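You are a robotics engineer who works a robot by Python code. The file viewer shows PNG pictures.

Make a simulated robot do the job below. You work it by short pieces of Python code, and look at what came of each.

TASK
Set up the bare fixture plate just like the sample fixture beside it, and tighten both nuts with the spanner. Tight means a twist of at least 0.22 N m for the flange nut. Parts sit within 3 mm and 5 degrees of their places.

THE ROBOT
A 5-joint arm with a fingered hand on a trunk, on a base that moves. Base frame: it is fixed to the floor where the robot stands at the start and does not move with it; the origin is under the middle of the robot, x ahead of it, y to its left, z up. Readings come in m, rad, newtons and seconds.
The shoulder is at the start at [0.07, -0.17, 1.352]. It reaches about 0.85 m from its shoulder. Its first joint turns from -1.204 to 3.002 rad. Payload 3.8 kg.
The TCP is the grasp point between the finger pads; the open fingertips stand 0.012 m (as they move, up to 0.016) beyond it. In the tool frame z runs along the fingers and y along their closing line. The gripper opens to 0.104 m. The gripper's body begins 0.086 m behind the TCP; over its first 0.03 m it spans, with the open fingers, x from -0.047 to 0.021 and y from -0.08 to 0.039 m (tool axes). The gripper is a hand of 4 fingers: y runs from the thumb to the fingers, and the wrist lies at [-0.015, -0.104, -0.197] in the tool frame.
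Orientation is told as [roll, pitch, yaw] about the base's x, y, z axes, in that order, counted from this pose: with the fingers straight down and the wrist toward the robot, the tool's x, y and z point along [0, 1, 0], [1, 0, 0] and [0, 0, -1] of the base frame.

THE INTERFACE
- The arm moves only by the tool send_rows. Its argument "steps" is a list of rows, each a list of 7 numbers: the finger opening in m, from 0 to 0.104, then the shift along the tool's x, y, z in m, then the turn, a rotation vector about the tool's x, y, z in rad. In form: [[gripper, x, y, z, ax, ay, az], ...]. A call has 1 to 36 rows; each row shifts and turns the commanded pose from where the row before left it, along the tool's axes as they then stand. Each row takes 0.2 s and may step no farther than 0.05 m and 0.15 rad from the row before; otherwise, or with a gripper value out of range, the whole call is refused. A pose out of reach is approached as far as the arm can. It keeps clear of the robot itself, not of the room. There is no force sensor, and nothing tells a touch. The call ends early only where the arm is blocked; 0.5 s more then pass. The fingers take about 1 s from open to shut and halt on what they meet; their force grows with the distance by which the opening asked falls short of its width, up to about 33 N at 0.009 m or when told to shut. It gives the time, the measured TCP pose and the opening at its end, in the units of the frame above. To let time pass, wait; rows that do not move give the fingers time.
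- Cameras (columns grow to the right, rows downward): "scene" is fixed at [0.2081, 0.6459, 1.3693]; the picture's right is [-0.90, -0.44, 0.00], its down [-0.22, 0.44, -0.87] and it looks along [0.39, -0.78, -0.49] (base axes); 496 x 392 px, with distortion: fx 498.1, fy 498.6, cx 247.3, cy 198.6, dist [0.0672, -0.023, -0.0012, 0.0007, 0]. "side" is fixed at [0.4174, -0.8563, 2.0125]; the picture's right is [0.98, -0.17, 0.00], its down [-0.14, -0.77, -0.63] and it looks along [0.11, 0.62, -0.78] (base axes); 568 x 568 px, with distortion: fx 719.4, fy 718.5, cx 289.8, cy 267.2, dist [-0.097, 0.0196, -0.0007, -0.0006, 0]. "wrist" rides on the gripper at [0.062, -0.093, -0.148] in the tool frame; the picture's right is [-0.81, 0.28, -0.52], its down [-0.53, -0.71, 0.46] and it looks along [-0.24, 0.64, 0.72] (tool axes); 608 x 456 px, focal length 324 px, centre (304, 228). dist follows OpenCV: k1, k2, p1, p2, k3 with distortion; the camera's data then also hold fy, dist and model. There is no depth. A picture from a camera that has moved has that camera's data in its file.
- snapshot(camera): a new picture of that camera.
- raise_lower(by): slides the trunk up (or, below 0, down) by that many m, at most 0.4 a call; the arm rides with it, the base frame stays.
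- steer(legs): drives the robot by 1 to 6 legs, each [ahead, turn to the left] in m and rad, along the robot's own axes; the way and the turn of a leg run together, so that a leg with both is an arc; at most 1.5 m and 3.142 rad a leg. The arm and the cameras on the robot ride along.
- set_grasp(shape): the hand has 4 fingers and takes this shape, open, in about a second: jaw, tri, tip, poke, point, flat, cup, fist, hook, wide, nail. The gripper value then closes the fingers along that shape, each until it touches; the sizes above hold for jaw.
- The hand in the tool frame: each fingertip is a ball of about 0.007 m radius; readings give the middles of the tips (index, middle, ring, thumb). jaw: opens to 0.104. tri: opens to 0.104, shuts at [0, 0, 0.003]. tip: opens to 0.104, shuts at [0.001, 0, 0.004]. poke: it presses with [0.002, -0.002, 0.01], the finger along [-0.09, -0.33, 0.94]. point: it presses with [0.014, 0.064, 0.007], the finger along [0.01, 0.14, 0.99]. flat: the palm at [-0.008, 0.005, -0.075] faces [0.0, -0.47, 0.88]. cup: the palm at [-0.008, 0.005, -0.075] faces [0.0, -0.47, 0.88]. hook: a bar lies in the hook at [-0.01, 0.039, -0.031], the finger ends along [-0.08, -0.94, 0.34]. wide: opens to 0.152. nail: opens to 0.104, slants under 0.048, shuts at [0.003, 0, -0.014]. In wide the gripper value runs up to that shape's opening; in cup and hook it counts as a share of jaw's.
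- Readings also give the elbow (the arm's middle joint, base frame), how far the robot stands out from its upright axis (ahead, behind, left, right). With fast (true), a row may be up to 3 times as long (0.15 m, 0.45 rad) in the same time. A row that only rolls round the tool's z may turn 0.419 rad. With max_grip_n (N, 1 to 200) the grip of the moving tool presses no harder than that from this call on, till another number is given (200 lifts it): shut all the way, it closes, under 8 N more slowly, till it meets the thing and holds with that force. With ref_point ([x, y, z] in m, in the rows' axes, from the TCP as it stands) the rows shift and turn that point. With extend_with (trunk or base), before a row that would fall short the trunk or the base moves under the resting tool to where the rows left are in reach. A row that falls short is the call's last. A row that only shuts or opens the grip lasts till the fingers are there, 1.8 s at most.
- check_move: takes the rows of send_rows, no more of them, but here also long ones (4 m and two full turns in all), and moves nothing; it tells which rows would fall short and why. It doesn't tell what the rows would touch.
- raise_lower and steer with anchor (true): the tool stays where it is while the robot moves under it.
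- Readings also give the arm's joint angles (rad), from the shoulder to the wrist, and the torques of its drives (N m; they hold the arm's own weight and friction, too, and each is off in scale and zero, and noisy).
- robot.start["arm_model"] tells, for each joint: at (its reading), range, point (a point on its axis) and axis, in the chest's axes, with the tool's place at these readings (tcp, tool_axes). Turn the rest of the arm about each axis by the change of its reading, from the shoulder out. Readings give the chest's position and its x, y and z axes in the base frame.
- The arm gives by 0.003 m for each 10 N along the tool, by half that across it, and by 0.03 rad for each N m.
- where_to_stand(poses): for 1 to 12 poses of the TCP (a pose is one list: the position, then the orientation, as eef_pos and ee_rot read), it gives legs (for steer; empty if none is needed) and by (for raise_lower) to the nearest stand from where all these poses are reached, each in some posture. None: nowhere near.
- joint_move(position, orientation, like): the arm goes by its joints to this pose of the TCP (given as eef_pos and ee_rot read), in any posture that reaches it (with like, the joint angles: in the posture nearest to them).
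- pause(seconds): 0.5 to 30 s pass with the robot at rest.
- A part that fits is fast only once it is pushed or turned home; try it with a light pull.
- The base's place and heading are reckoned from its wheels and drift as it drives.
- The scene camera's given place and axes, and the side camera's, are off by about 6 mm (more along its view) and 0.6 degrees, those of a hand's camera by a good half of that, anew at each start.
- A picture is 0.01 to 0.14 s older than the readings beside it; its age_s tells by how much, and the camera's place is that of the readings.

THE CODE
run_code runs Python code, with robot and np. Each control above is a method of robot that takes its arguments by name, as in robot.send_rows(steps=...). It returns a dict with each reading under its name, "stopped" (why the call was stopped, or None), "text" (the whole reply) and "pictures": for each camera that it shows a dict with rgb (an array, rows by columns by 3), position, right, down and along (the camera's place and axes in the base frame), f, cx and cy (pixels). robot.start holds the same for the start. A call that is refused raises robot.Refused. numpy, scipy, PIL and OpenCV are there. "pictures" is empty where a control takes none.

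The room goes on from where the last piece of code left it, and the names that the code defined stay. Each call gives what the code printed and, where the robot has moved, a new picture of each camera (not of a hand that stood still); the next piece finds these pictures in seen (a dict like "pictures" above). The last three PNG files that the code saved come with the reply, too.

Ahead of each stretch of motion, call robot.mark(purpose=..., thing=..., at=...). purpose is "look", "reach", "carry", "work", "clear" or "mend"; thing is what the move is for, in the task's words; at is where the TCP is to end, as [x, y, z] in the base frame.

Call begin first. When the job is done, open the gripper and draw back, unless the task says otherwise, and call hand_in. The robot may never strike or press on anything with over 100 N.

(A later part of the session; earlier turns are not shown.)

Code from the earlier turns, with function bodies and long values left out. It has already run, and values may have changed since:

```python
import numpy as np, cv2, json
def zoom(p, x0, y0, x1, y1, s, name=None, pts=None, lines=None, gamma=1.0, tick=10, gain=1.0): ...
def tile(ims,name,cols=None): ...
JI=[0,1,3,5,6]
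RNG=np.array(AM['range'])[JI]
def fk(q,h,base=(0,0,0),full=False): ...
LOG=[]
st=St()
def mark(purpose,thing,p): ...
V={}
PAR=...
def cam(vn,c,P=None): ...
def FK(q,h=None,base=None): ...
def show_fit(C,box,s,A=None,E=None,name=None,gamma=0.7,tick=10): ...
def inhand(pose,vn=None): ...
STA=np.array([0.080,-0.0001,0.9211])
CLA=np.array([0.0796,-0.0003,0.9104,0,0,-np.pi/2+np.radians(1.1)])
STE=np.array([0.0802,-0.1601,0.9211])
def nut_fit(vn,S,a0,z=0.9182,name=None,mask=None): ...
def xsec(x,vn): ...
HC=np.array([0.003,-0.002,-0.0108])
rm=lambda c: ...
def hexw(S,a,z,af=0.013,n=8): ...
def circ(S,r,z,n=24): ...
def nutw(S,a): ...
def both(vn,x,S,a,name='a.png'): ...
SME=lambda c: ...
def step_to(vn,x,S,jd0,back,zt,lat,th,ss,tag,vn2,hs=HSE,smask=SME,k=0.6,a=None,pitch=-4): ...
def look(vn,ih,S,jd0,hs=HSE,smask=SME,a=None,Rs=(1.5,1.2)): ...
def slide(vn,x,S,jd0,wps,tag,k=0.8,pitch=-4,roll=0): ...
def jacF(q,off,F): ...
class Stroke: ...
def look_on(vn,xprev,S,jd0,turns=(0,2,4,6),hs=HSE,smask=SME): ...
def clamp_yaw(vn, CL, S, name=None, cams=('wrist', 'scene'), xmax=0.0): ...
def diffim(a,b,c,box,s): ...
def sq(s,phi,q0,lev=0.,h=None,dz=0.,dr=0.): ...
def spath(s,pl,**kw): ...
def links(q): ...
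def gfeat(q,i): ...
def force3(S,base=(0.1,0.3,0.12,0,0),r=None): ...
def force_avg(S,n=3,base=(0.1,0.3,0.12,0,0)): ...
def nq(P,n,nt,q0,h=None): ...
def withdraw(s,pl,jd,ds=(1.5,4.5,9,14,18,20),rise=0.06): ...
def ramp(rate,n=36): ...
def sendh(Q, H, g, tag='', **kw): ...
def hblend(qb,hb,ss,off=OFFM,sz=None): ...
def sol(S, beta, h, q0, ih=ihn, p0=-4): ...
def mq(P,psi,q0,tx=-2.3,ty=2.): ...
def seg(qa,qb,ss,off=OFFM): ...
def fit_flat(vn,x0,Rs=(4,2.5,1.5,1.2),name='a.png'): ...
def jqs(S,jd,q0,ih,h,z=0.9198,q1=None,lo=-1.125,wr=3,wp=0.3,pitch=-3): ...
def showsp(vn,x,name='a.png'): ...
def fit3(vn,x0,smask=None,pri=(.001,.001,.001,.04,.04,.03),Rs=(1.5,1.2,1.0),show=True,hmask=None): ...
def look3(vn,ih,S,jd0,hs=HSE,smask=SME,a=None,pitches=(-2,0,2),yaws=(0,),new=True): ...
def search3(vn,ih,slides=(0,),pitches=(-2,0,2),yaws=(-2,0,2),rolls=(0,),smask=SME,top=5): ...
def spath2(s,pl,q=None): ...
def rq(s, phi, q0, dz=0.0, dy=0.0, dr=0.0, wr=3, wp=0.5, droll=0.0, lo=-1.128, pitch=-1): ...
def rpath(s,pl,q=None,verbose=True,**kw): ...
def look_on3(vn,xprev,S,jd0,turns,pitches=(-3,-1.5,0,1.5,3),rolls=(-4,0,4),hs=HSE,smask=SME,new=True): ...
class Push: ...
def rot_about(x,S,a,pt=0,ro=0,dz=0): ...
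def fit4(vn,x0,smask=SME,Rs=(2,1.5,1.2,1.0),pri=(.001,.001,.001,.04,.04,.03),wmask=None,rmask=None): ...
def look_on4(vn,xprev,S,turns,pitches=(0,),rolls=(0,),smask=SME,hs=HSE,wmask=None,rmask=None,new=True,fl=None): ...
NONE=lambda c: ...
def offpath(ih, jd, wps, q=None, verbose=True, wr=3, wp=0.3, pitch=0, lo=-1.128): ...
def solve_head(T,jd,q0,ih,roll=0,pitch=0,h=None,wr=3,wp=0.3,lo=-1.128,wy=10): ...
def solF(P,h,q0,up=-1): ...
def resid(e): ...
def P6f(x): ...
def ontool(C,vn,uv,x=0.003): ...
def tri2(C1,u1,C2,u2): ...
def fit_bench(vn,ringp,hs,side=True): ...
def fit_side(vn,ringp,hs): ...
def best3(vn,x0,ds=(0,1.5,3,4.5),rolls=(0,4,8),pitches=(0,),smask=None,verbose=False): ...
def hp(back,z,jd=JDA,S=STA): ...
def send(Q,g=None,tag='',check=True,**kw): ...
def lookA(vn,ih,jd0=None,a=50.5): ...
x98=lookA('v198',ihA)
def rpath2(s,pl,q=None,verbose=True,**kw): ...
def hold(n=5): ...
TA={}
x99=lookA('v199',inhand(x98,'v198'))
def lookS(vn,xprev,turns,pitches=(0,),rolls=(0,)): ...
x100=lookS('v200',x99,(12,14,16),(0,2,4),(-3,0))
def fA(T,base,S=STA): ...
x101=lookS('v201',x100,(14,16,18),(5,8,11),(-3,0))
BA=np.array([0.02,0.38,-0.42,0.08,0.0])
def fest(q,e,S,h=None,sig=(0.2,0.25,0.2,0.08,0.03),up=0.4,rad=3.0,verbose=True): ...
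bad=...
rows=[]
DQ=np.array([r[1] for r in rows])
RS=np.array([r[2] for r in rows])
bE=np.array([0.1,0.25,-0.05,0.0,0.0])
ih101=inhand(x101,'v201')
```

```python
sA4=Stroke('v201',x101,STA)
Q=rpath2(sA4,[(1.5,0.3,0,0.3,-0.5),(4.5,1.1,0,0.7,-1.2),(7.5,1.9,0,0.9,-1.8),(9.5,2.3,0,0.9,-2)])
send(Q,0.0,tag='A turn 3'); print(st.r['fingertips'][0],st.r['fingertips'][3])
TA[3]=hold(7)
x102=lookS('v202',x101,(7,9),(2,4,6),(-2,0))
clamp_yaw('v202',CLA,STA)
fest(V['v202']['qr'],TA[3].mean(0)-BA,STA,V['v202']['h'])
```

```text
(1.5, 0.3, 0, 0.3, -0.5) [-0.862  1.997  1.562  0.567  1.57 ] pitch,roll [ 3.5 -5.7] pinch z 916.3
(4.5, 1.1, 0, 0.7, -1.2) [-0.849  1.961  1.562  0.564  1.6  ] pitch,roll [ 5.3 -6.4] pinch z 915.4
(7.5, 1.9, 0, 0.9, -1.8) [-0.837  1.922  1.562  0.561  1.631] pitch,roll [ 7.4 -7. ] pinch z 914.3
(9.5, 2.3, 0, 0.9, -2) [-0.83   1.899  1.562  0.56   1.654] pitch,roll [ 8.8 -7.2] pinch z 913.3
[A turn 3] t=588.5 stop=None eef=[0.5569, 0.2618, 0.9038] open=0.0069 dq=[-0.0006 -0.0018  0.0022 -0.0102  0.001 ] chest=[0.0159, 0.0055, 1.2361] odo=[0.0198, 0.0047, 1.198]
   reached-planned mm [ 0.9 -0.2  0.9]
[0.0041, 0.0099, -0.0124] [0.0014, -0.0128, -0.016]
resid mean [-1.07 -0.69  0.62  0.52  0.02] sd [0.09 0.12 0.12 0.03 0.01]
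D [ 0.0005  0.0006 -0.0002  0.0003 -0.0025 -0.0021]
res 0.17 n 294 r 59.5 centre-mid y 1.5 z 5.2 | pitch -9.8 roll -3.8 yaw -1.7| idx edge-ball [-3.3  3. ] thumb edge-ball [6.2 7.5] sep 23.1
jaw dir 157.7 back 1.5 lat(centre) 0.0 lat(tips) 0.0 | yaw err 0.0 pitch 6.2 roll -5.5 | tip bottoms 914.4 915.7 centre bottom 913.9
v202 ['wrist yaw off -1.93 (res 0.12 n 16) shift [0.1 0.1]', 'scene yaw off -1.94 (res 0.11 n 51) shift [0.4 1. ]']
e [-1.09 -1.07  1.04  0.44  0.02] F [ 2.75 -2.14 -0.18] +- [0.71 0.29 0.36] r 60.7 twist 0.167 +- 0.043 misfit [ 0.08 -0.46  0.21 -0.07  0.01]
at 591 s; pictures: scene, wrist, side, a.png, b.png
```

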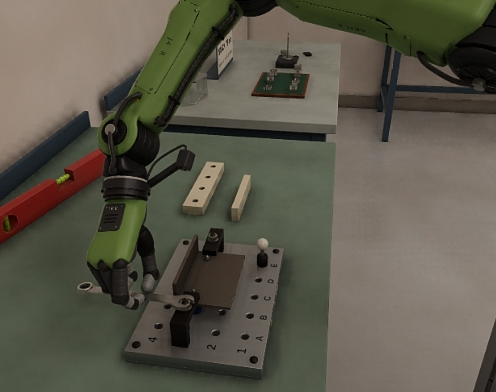

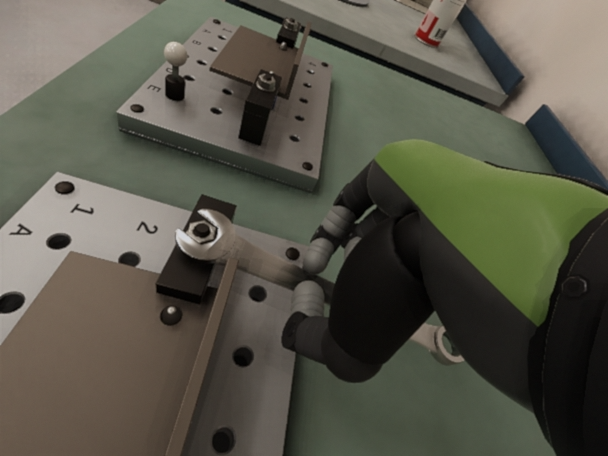

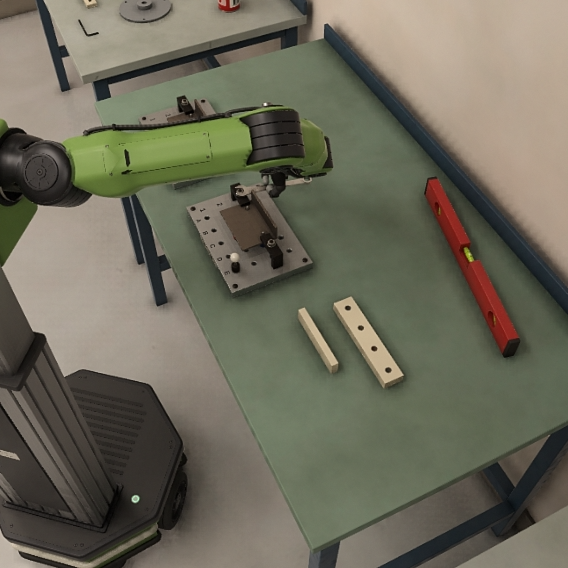

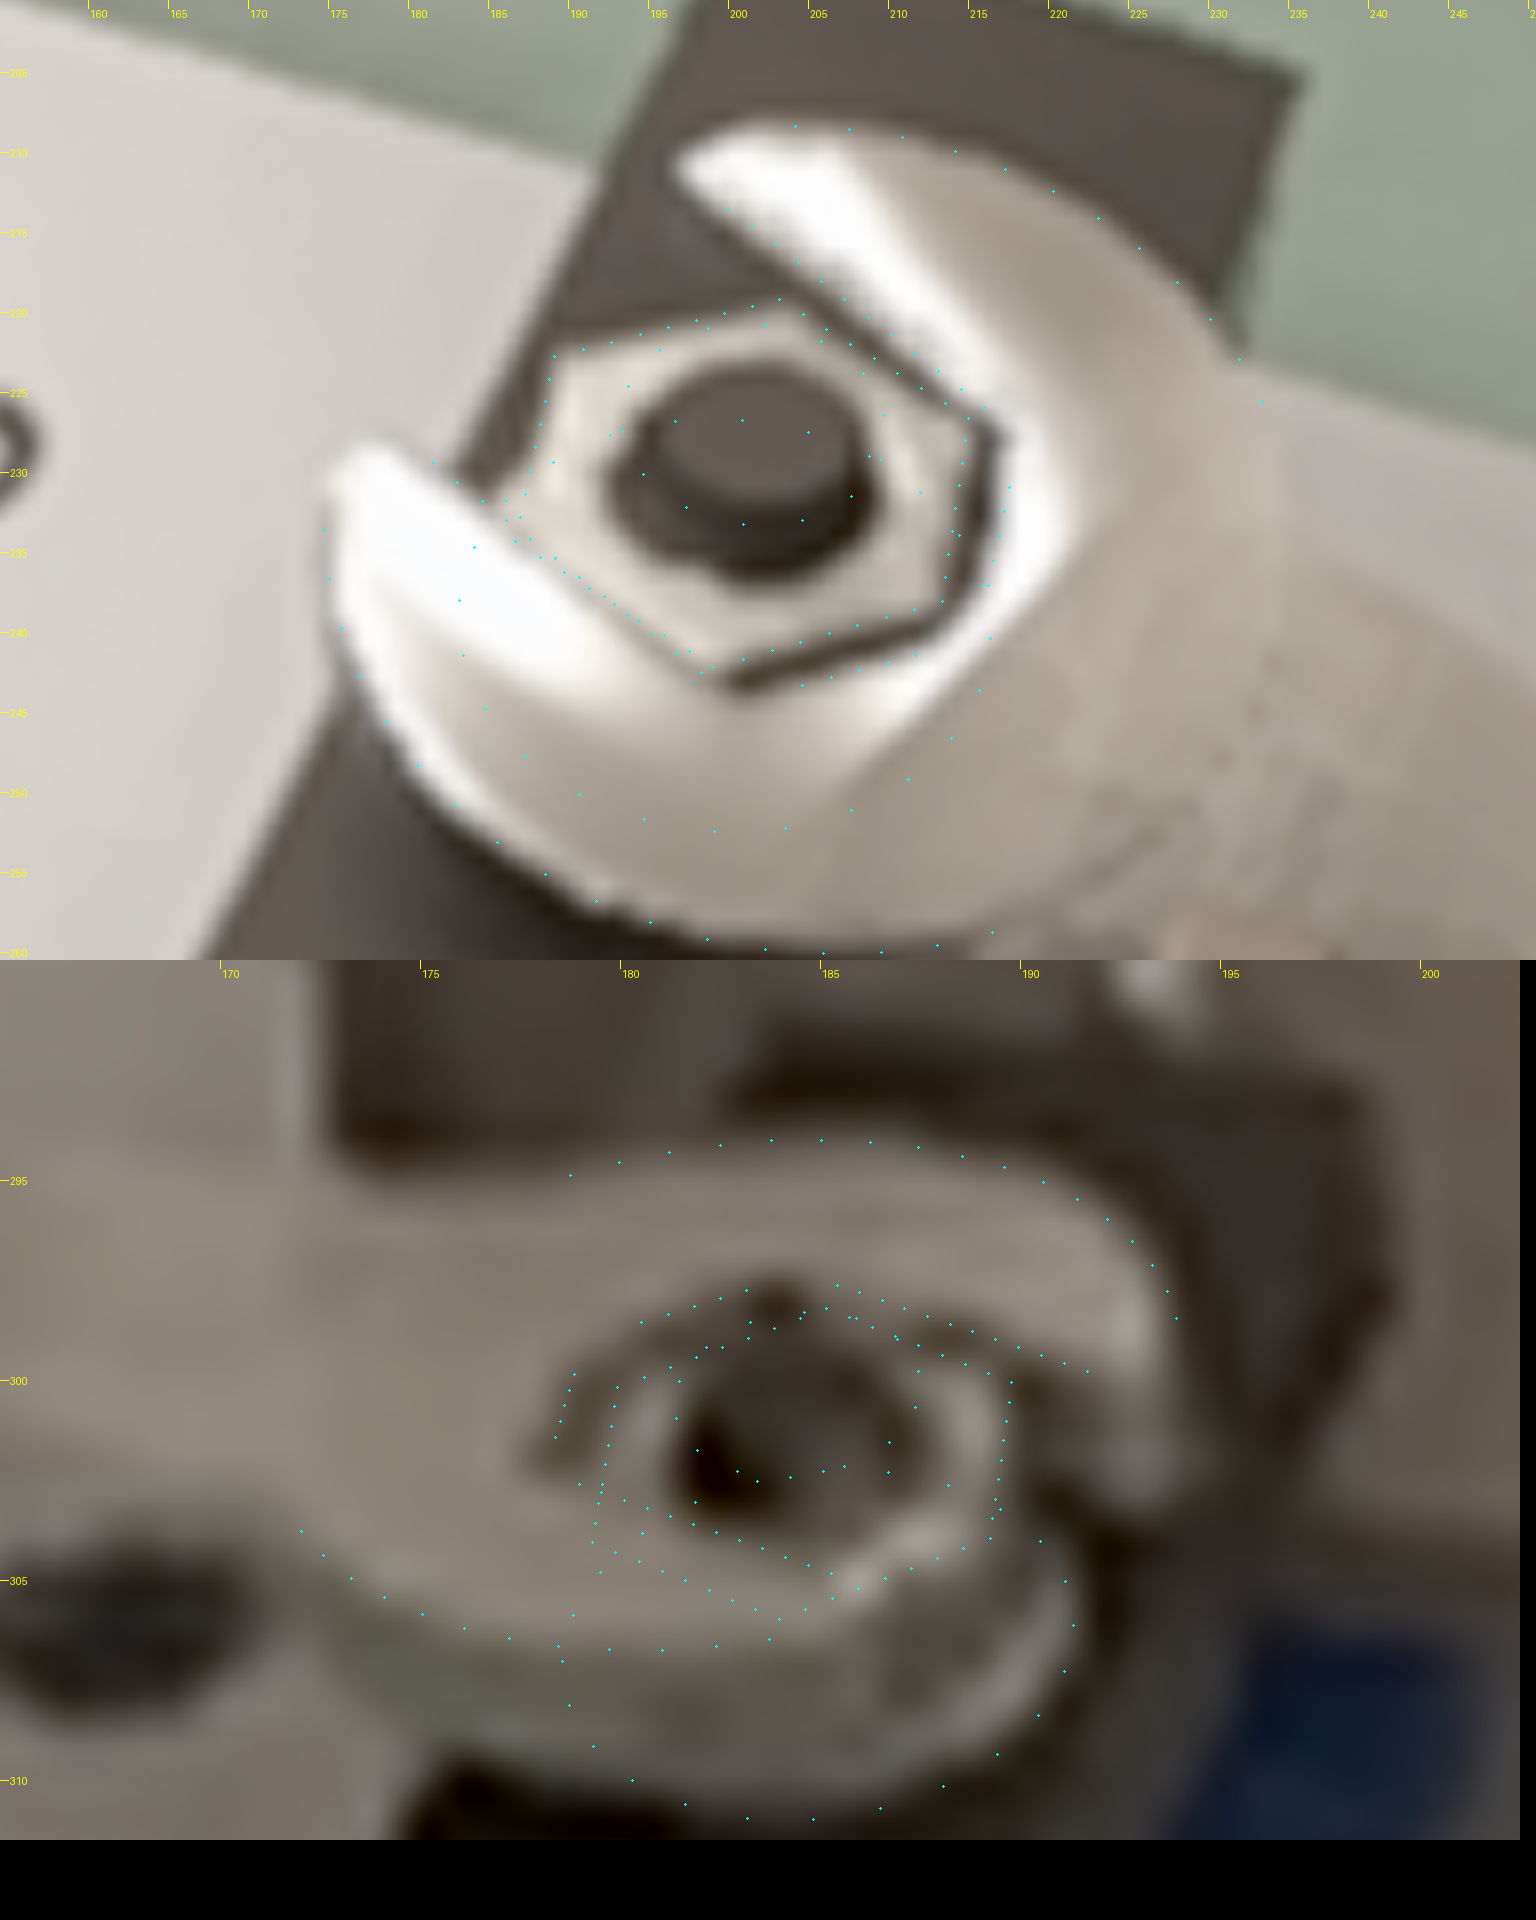

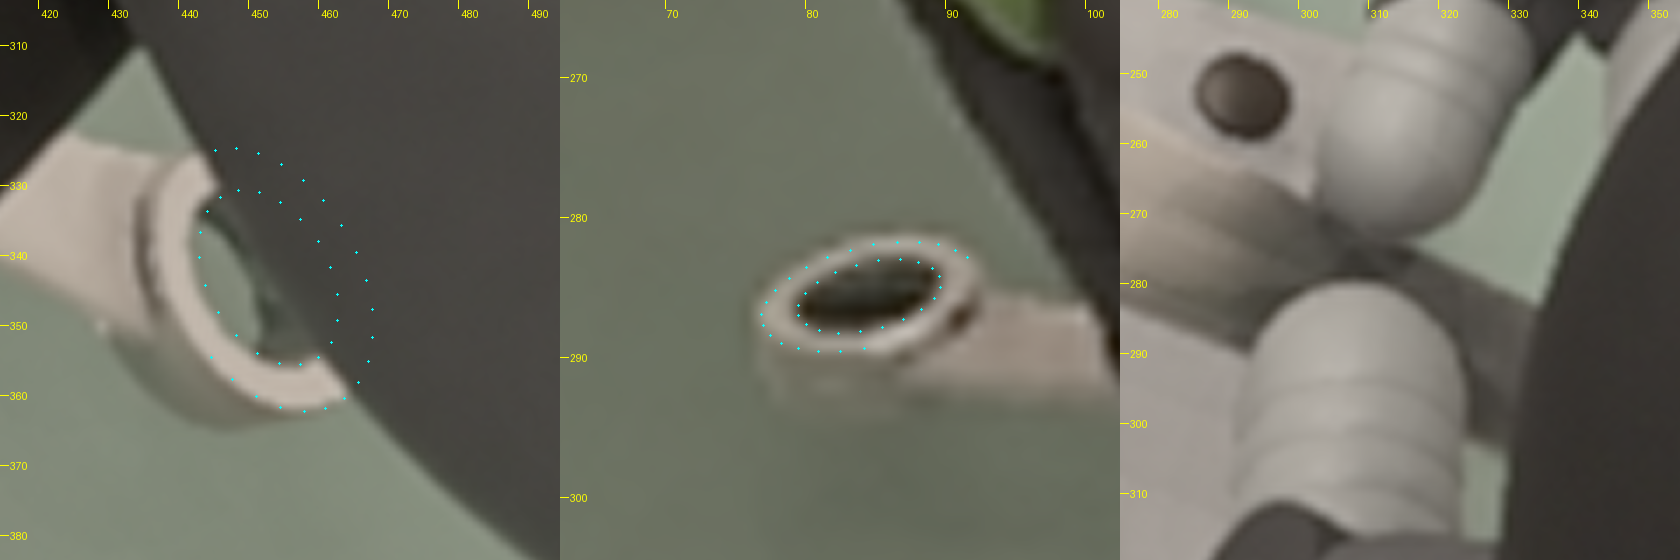

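```python
sA5=Stroke('v202',x102,STA)
Q=rpath2(sA5,[(-2,-1.2,0,0.6,1),(-4.3,-2.6,0,1.0,2)])
send(Q,0.0,tag='A unload'); print(st.r['fingertips'][0],st.r['fingertips'][3])
TA[4]=hold(4)
x103=lookS('v203',x102,(-3,-1.5),(-2,0),(0,2))
fest(V['v203']['qr'],TA[4].mean(0)-BA,STA,V['v203']['h'])
C=cam('v203','wrist'); W=np.array([[0.098,-0.02,0.93],[0.104,-0.02,0.93],[0.098,-0.02,0.914],[0.098,-0.04,0.93],[0.104,-0.04,0.93]])
tile([show_fit(C,(190,225,270,305),10,W,gamma=.7,tick=5),show_fit(cam('v203','scene'),(155,275,195,315),20,W,gamma=.7,tick=5)],'c.png')
```

```text
(-2, -1.2, 0, 0.6, 1) [-0.847  1.934  1.561  0.557  1.637] pitch,roll [ 4.8 -4.4] pinch z 914.1
(-4.3, -2.6, 0, 1.0, 2) [-0.863  1.972  1.558  0.558  1.62 ] pitch,roll [ 3.1 -3.4] pinch z 914.2
[A unload] t=591.5 stop=None eef=[0.5569, 0.2642, 0.9043] open=0.0067 dq=[-0.0029  0.0037 -0.0012  0.0013  0.0015] chest=[0.0159, 0.0049, 1.2365] odo=[0.0198, 0.0046, 1.198]
   reached-planned mm [-0.2 -0.2  0.2]
[0.0038, 0.0082, -0.0128] [0.0019, -0.0124, -0.0155]
resid mean [ 0.12  0.02 -0.19 -0.03 -0.01] sd [0.22 0.25 0.26 0.08 0.01]
D [-0.0004  0.0001 -0.0006 -0.0004 -0.0021 -0.0003]
res 0.18 n 315 r 59.9 centre-mid y 1.1 z 5.4 | pitch -7.2 roll -7.1 yaw 0.8| idx edge-ball [-2.6  3.2] thumb edge-ball [4.9 7.5] sep 20.9
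jaw dir 159.8 back 1.4 lat(centre) -0.0 lat(tips) -0.0 | yaw err 0.0 pitch 6.2 roll -5.4 | tip bottoms 914.6 915.9 centre bottom 914.1
e [ 0.1  -0.36  0.23 -0.11 -0.01] F [-0.23  0.08 -0.19] +- [0.71 0.28 0.36] r 61.8 twist -0.014 +- 0.044 misfit [ 0.09 -0.38  0.24 -0.07 -0.01]
at 593 s; pictures: scene, wrist, side, a.png, b.png, c.png
```

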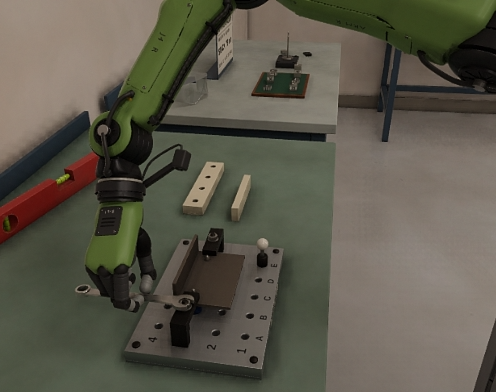

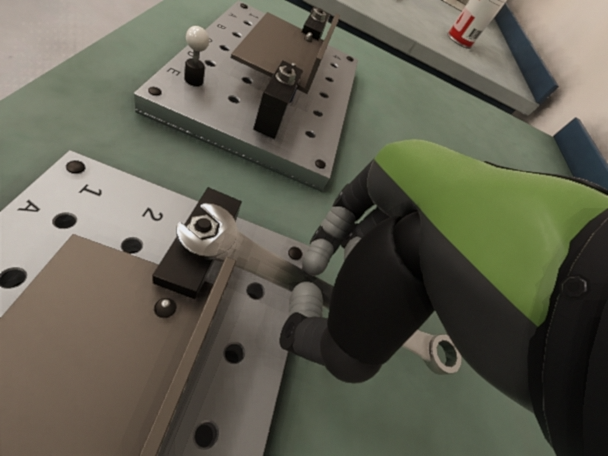

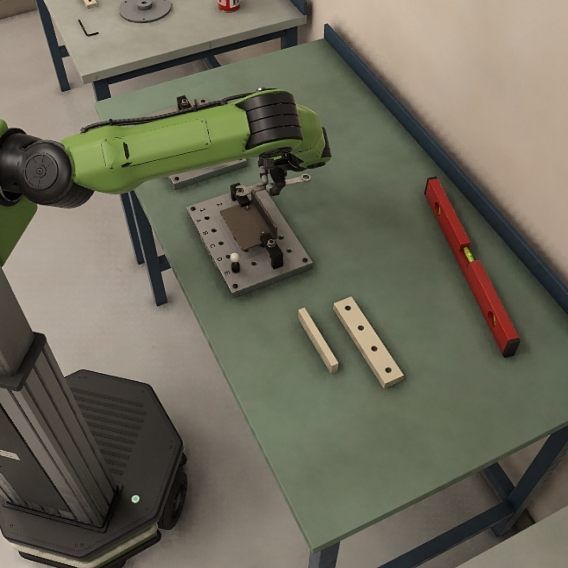

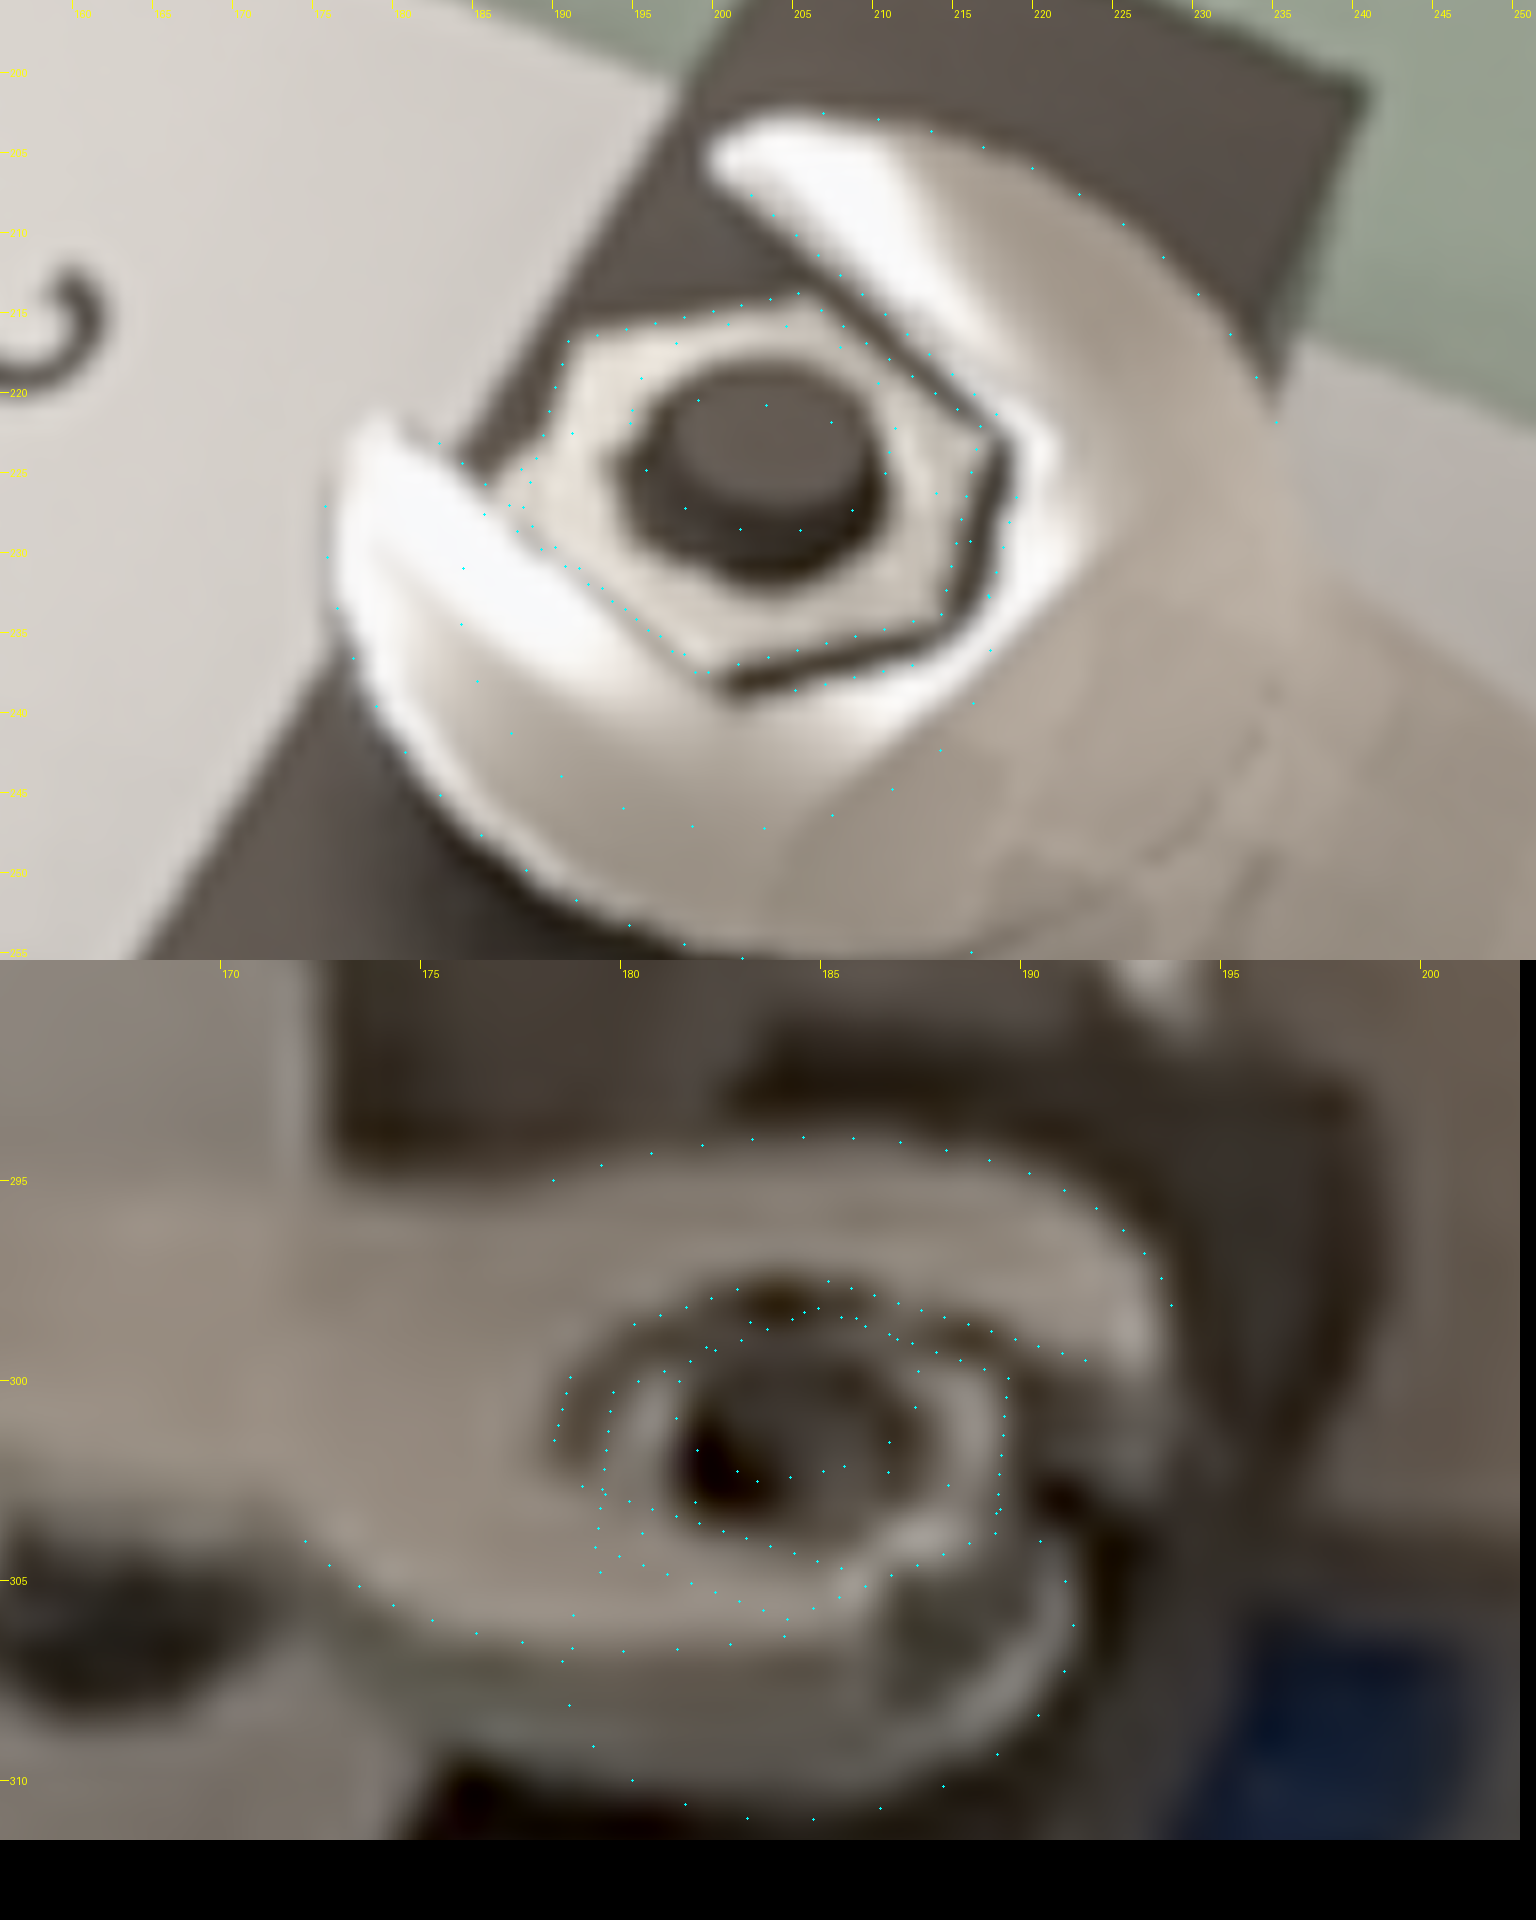

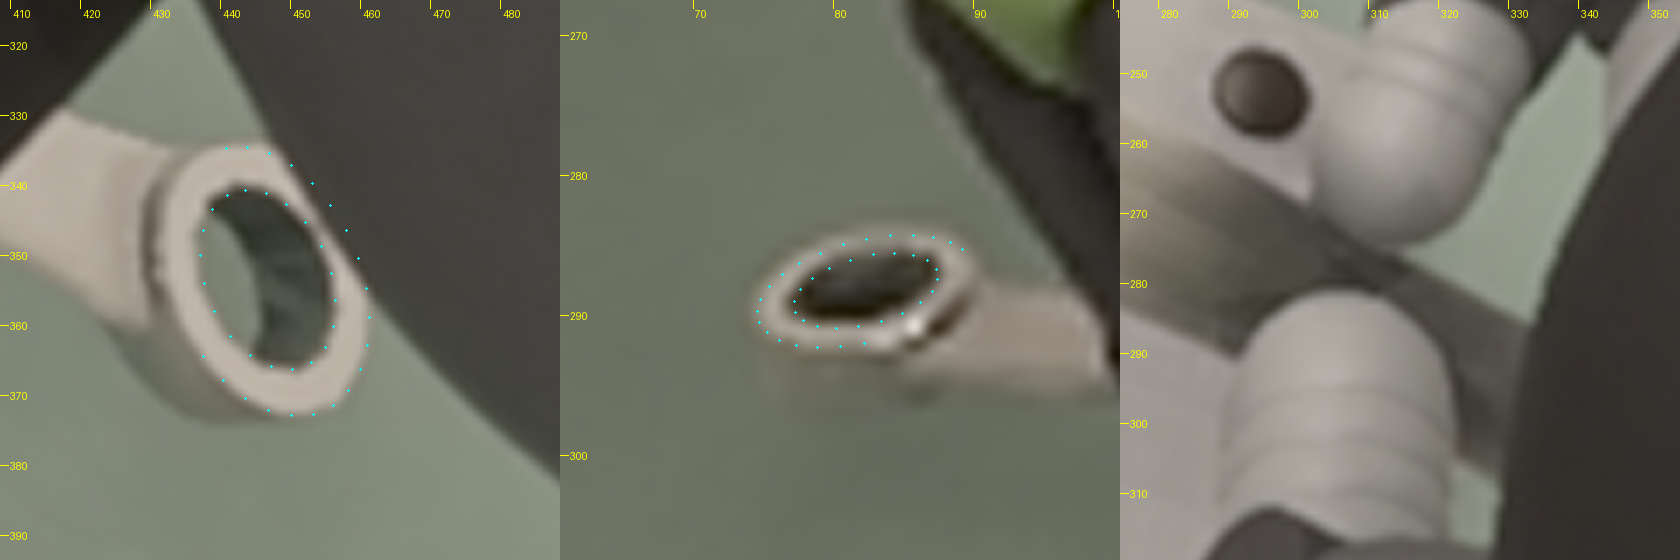

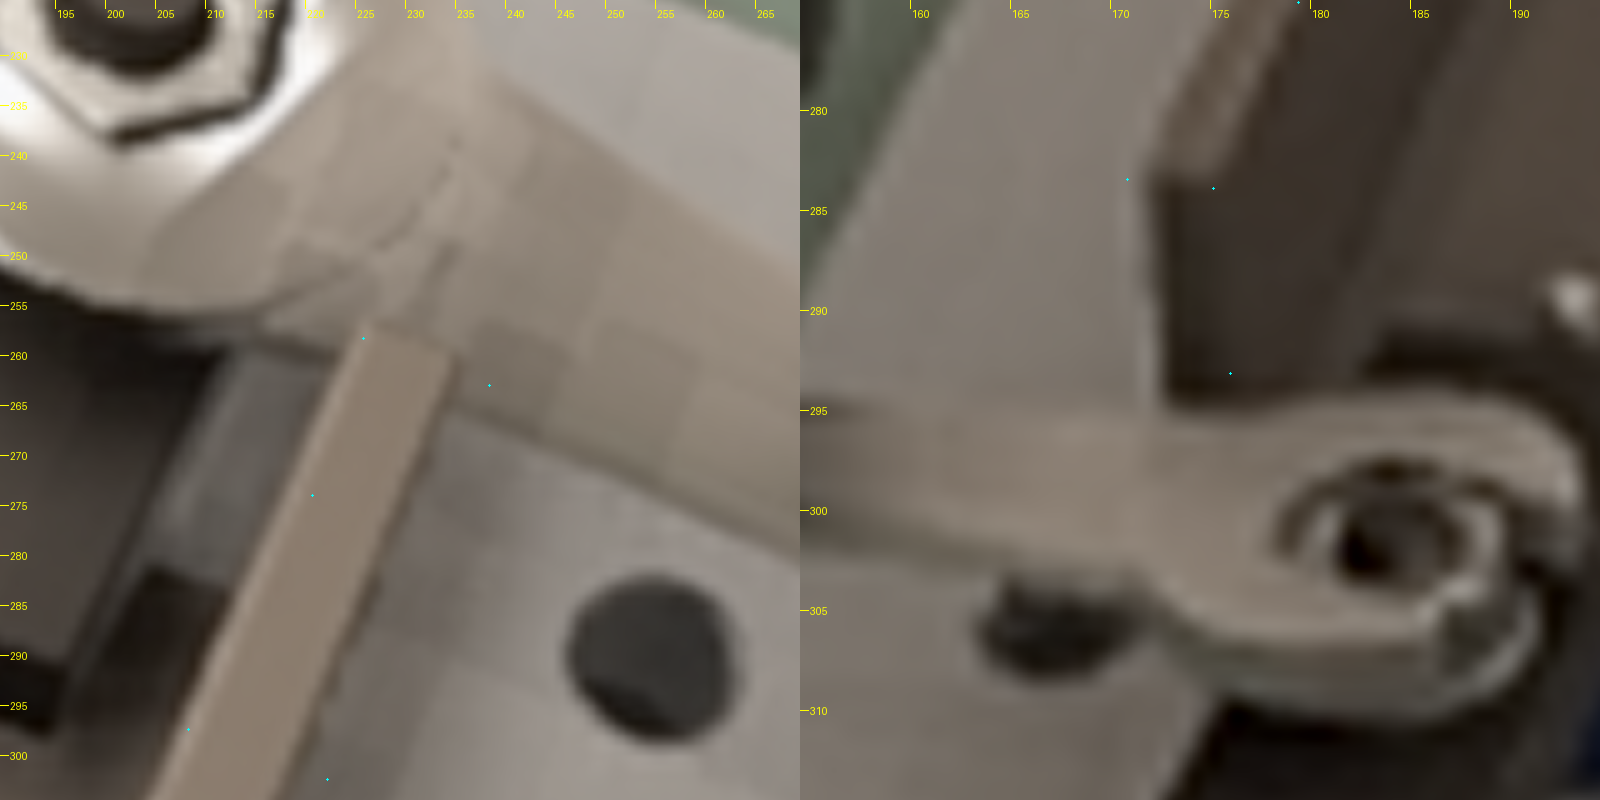

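```python
ihA=inhand(x103,'v203')
mark('work','spanner jaw off the nut at A3 for a second bite',FK(st.q)[0]+[0.01,0,0])
Q=offpath(ihA,160.2,[(1.5,0,0.2,0.3),(4.5,0,0.4,0.8),(7.5,0,0.4,1.3),(9.5,0.1,0.4,1.5)])
send(Q,0.0,tag='A slide back'); print(st.r['fingertips'][0],st.r['fingertips'][3])
x104=lookA('v204',ihA,160.2,10.2)
```

```text
(1.5, 0, 0.2, 0.3) [-0.867  1.979  1.553  0.561  1.62 ] [ 0.   6.1 -5.2]
(4.5, 0, 0.4, 0.8) [-0.874  1.99   1.541  0.569  1.622] [ 0.   5.7 -4.7]
(7.5, 0, 0.4, 1.3) [-0.881  2.     1.529  0.576  1.626] [ 0.   5.5 -4.2]
(9.5, 0.1, 0.4, 1.5) [-0.883  2.004  1.522  0.58   1.628] [ 0.   5.3 -4. ]
[A slide back] t=594.1 stop=None eef=[0.5659, 0.2664, 0.904] open=0.0061 dq=[ 0.0054 -0.0016 -0.0042  0.0098  0.0063] chest=[0.0158, 0.0052, 1.2327] odo=[0.0198, 0.0046, 1.198]
   reached-planned mm [ 0.6  0.7 -1. ]
[0.0038, 0.0082, -0.0128] [0.0036, -0.0141, -0.0144]
D [-0.0005  0.0004  0.0008  0.0006 -0.0011 -0.0005]
rigid : back 10.1 lat(centre) -0.7 lat(tips) -0.7 | yaw err -0.0 pitch 5.7 roll -4.2 | tip bottoms 915.0 916.0 centre bottom 914.5
res 0.20 n 315 r 64.5 centre-mid y 1.7 z 4.9 | pitch -8.2 roll -8.6 yaw 1.6| idx edge-ball [-2.9  3.2] thumb edge-ball [6.3 6.7] sep 22.4
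fitted: back 4.6 lat(centre) 0.1 lat(tips) -0.0 | yaw err -0.7 pitch 5.0 roll -5.7 | tip bottoms 914.0 915.3 centre bottom 913.8
at 594 s; pictures: scene, wrist, side, a.png
```

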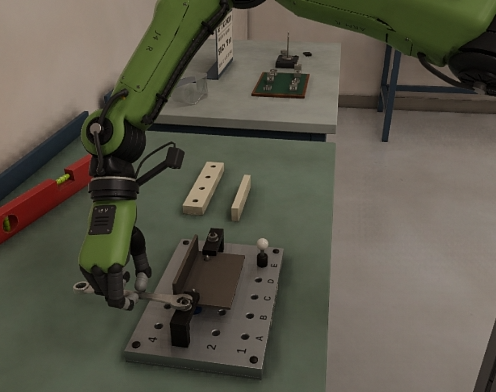

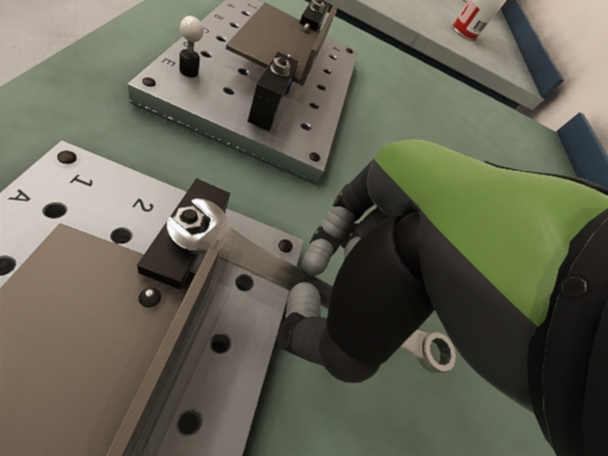

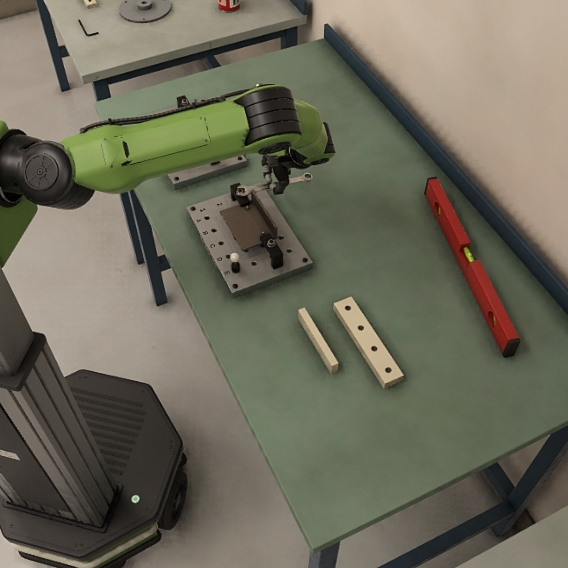

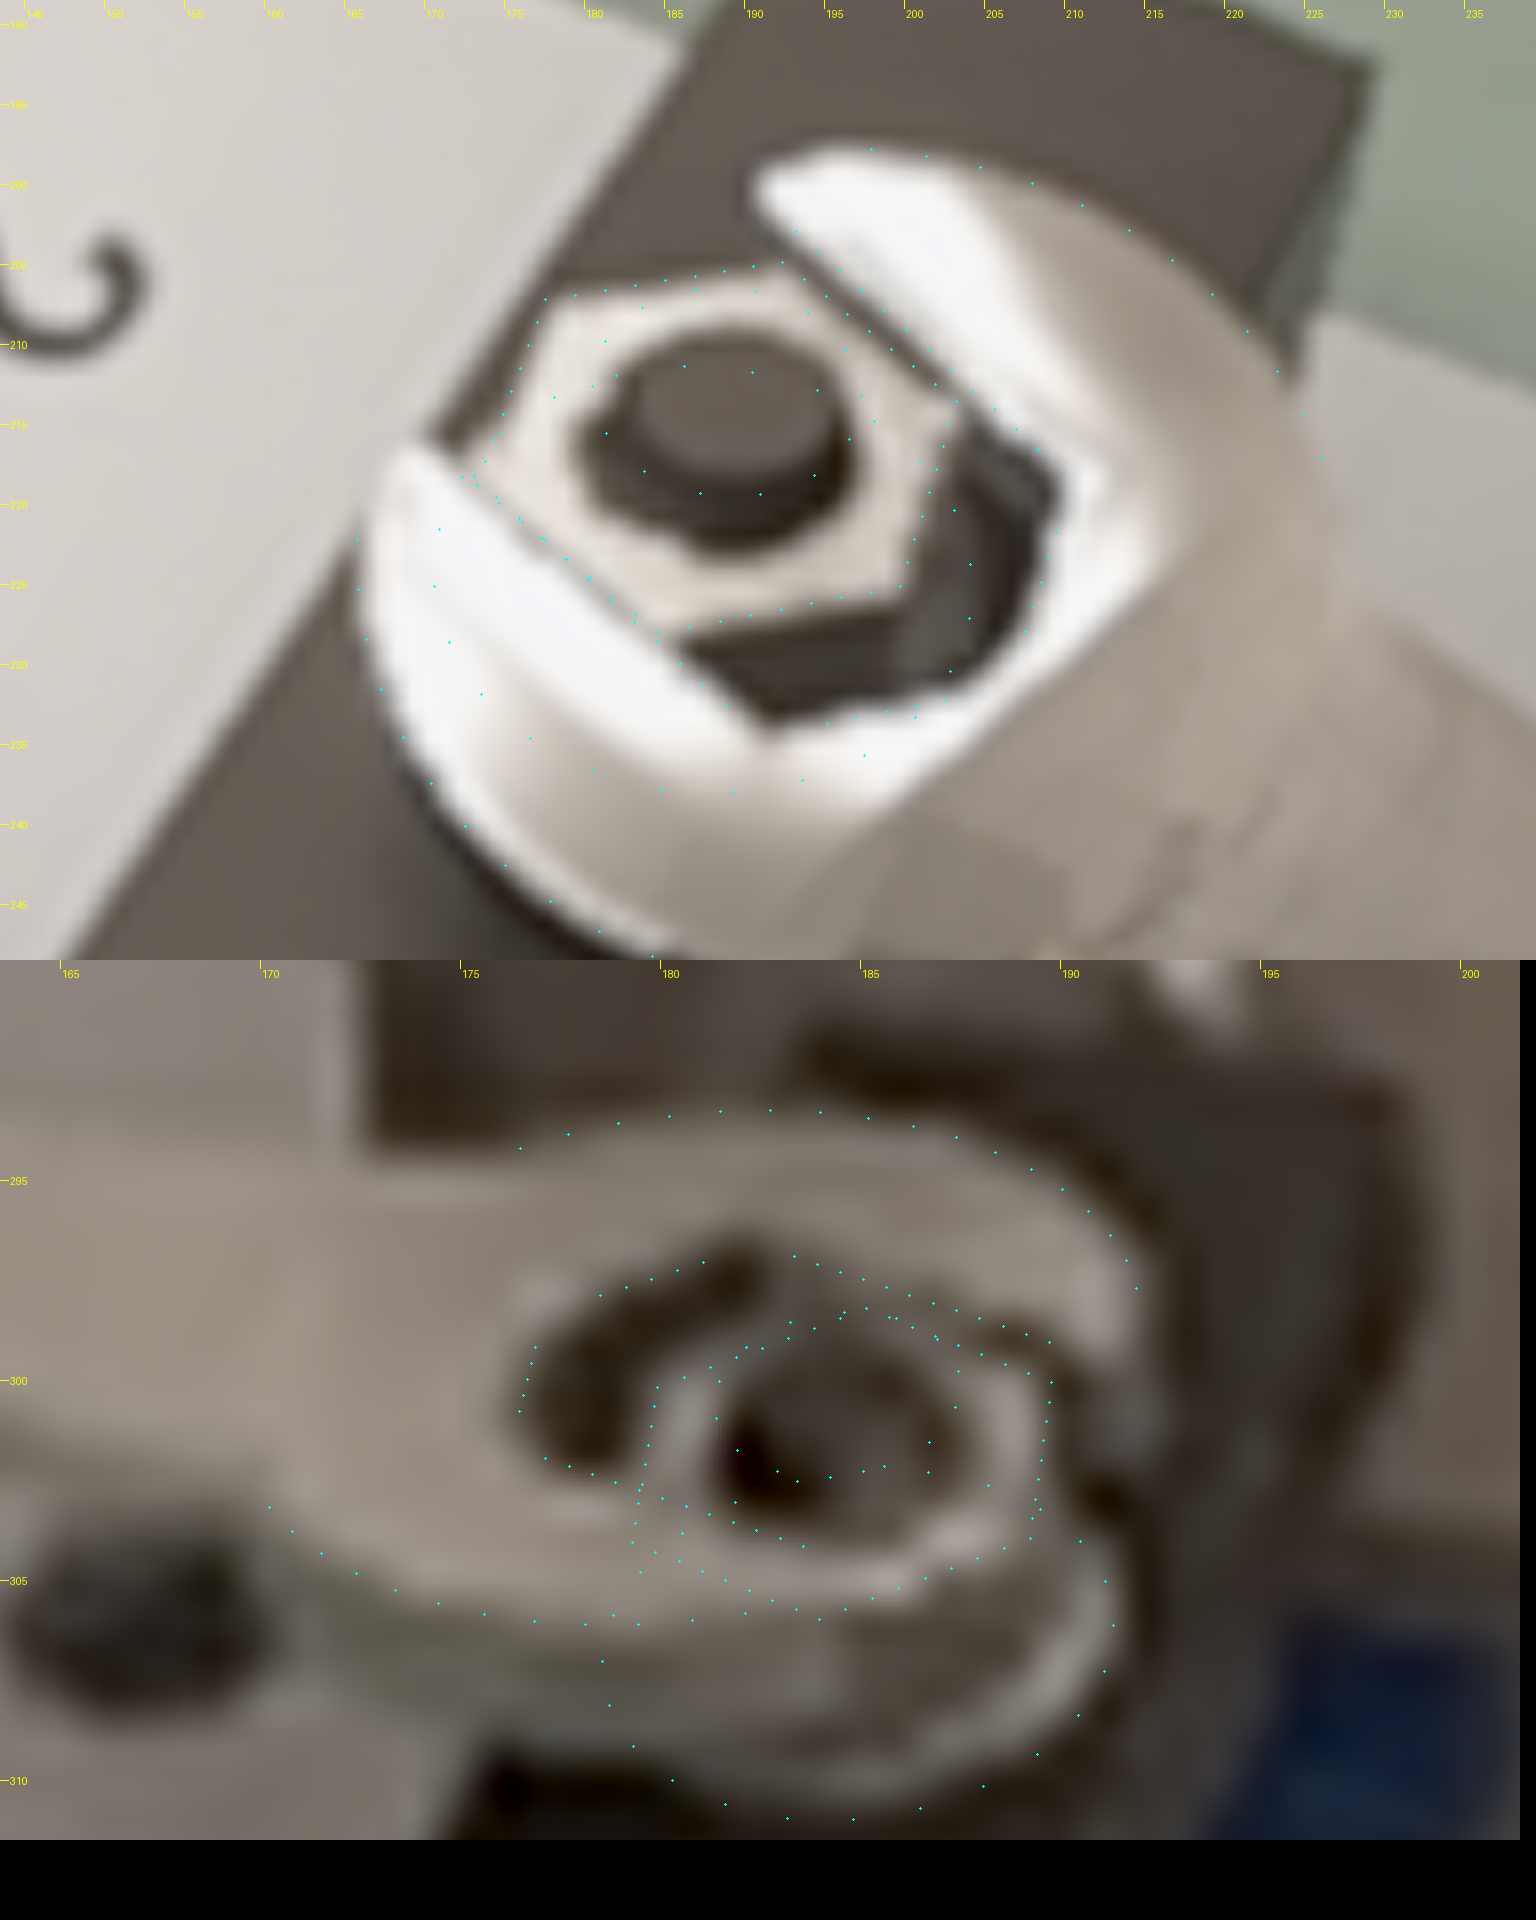

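```python
fest(V['v204']['qr'],resid(st.r)-TA[4].mean(0),STA,V['v204']['h'],sig=(0.3,0.3,0.25,0.08,0.03),up=0.7)
for vn,x in (('v198',x98),('v199',x99),('v200',x100),('v201',x101),('v202',x102),('v203',x103),('v204',x104)):
    ih=inhand(x,vn); print(vn,'handle point at hand',( (ih[0]-ih[1][:,0]*((ih[0]-HC)@ih[1][:,0]))*1000).round(1),xsec(x,vn))
tile([zoom(cam(vn,'wrist'),275,240,355,320,7,gamma=.6) for vn in ('v199','v202','v203','v204')],'a.png',2)
y=nut_fit('v204',STA,10.2)
```

```text
e [ 0.76  0.68 -1.35 -0.58 -0.05] F [-1.5   2.76  0.11] +- [0.94 0.32 0.56] r 70.7 twist -0.106 +- 0.066 misfit [-0.15  0.27 -0.16  0.02  0.  ]
v198 handle point at hand [  2.9  -1.7 -10.2] r 59.2 centre-mid y 1.0 z 6.6 | pitch -6.4 roll -12.9 yaw 0.9| idx edge-ball [-4.4  4.6] thumb edge-ball [6.3 8.5] sep 23.6
v199 handle point at hand [  3.   -1.5 -10.8] r 59.7 centre-mid y 0.7 z 6.7 | pitch -6.8 roll -8.7 yaw 0.8| idx edge-ball [-4.4  4.4] thumb edge-ball [5.8 9. ] sep 23.4
v200 handle point at hand [  3.2  -0.2 -12. ] r 59.6 centre-mid y 0.8 z 5.1 | pitch -7.9 roll -3.6 yaw -0.6| idx edge-ball [-4.1  3. ] thumb edge-ball [5.6 7.2] sep 23.2
v201 handle point at hand [  3.2  -0.7 -12.2] r 59.6 centre-mid y 1.1 z 4.6 | pitch -8.1 roll -6.2 yaw -1.2| idx edge-ball [-3.8  2.2] thumb edge-ball [5.9 7. ] sep 23.2
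v202 handle point at hand [  3.2  -0.2 -11.7] r 59.5 centre-mid y 1.5 z 5.2 | pitch -9.8 roll -3.8 yaw -1.7| idx edge-ball [-3.3  3. ] thumb edge-ball [6.2 7.5] sep 23.1
v203 handle point at hand [  3.1  -1.3 -11.5] r 59.9 centre-mid y 1.1 z 5.4 | pitch -7.2 roll -7.1 yaw 0.8| idx edge-ball [-2.6  3.2] thumb edge-ball [4.9 7.5] sep 20.9
v204 handle point at hand [  3.1  -1.7 -11.5] r 64.5 centre-mid y 1.7 z 4.9 | pitch -8.2 roll -8.6 yaw 1.6| idx edge-ball [-2.9  3.2] thumb edge-ball [6.3 6.7] sep 22.4
v204 nut offset [-0.1  -0.57] flats 8.9 res 0.13
at 594 s; pictures: a.png
```

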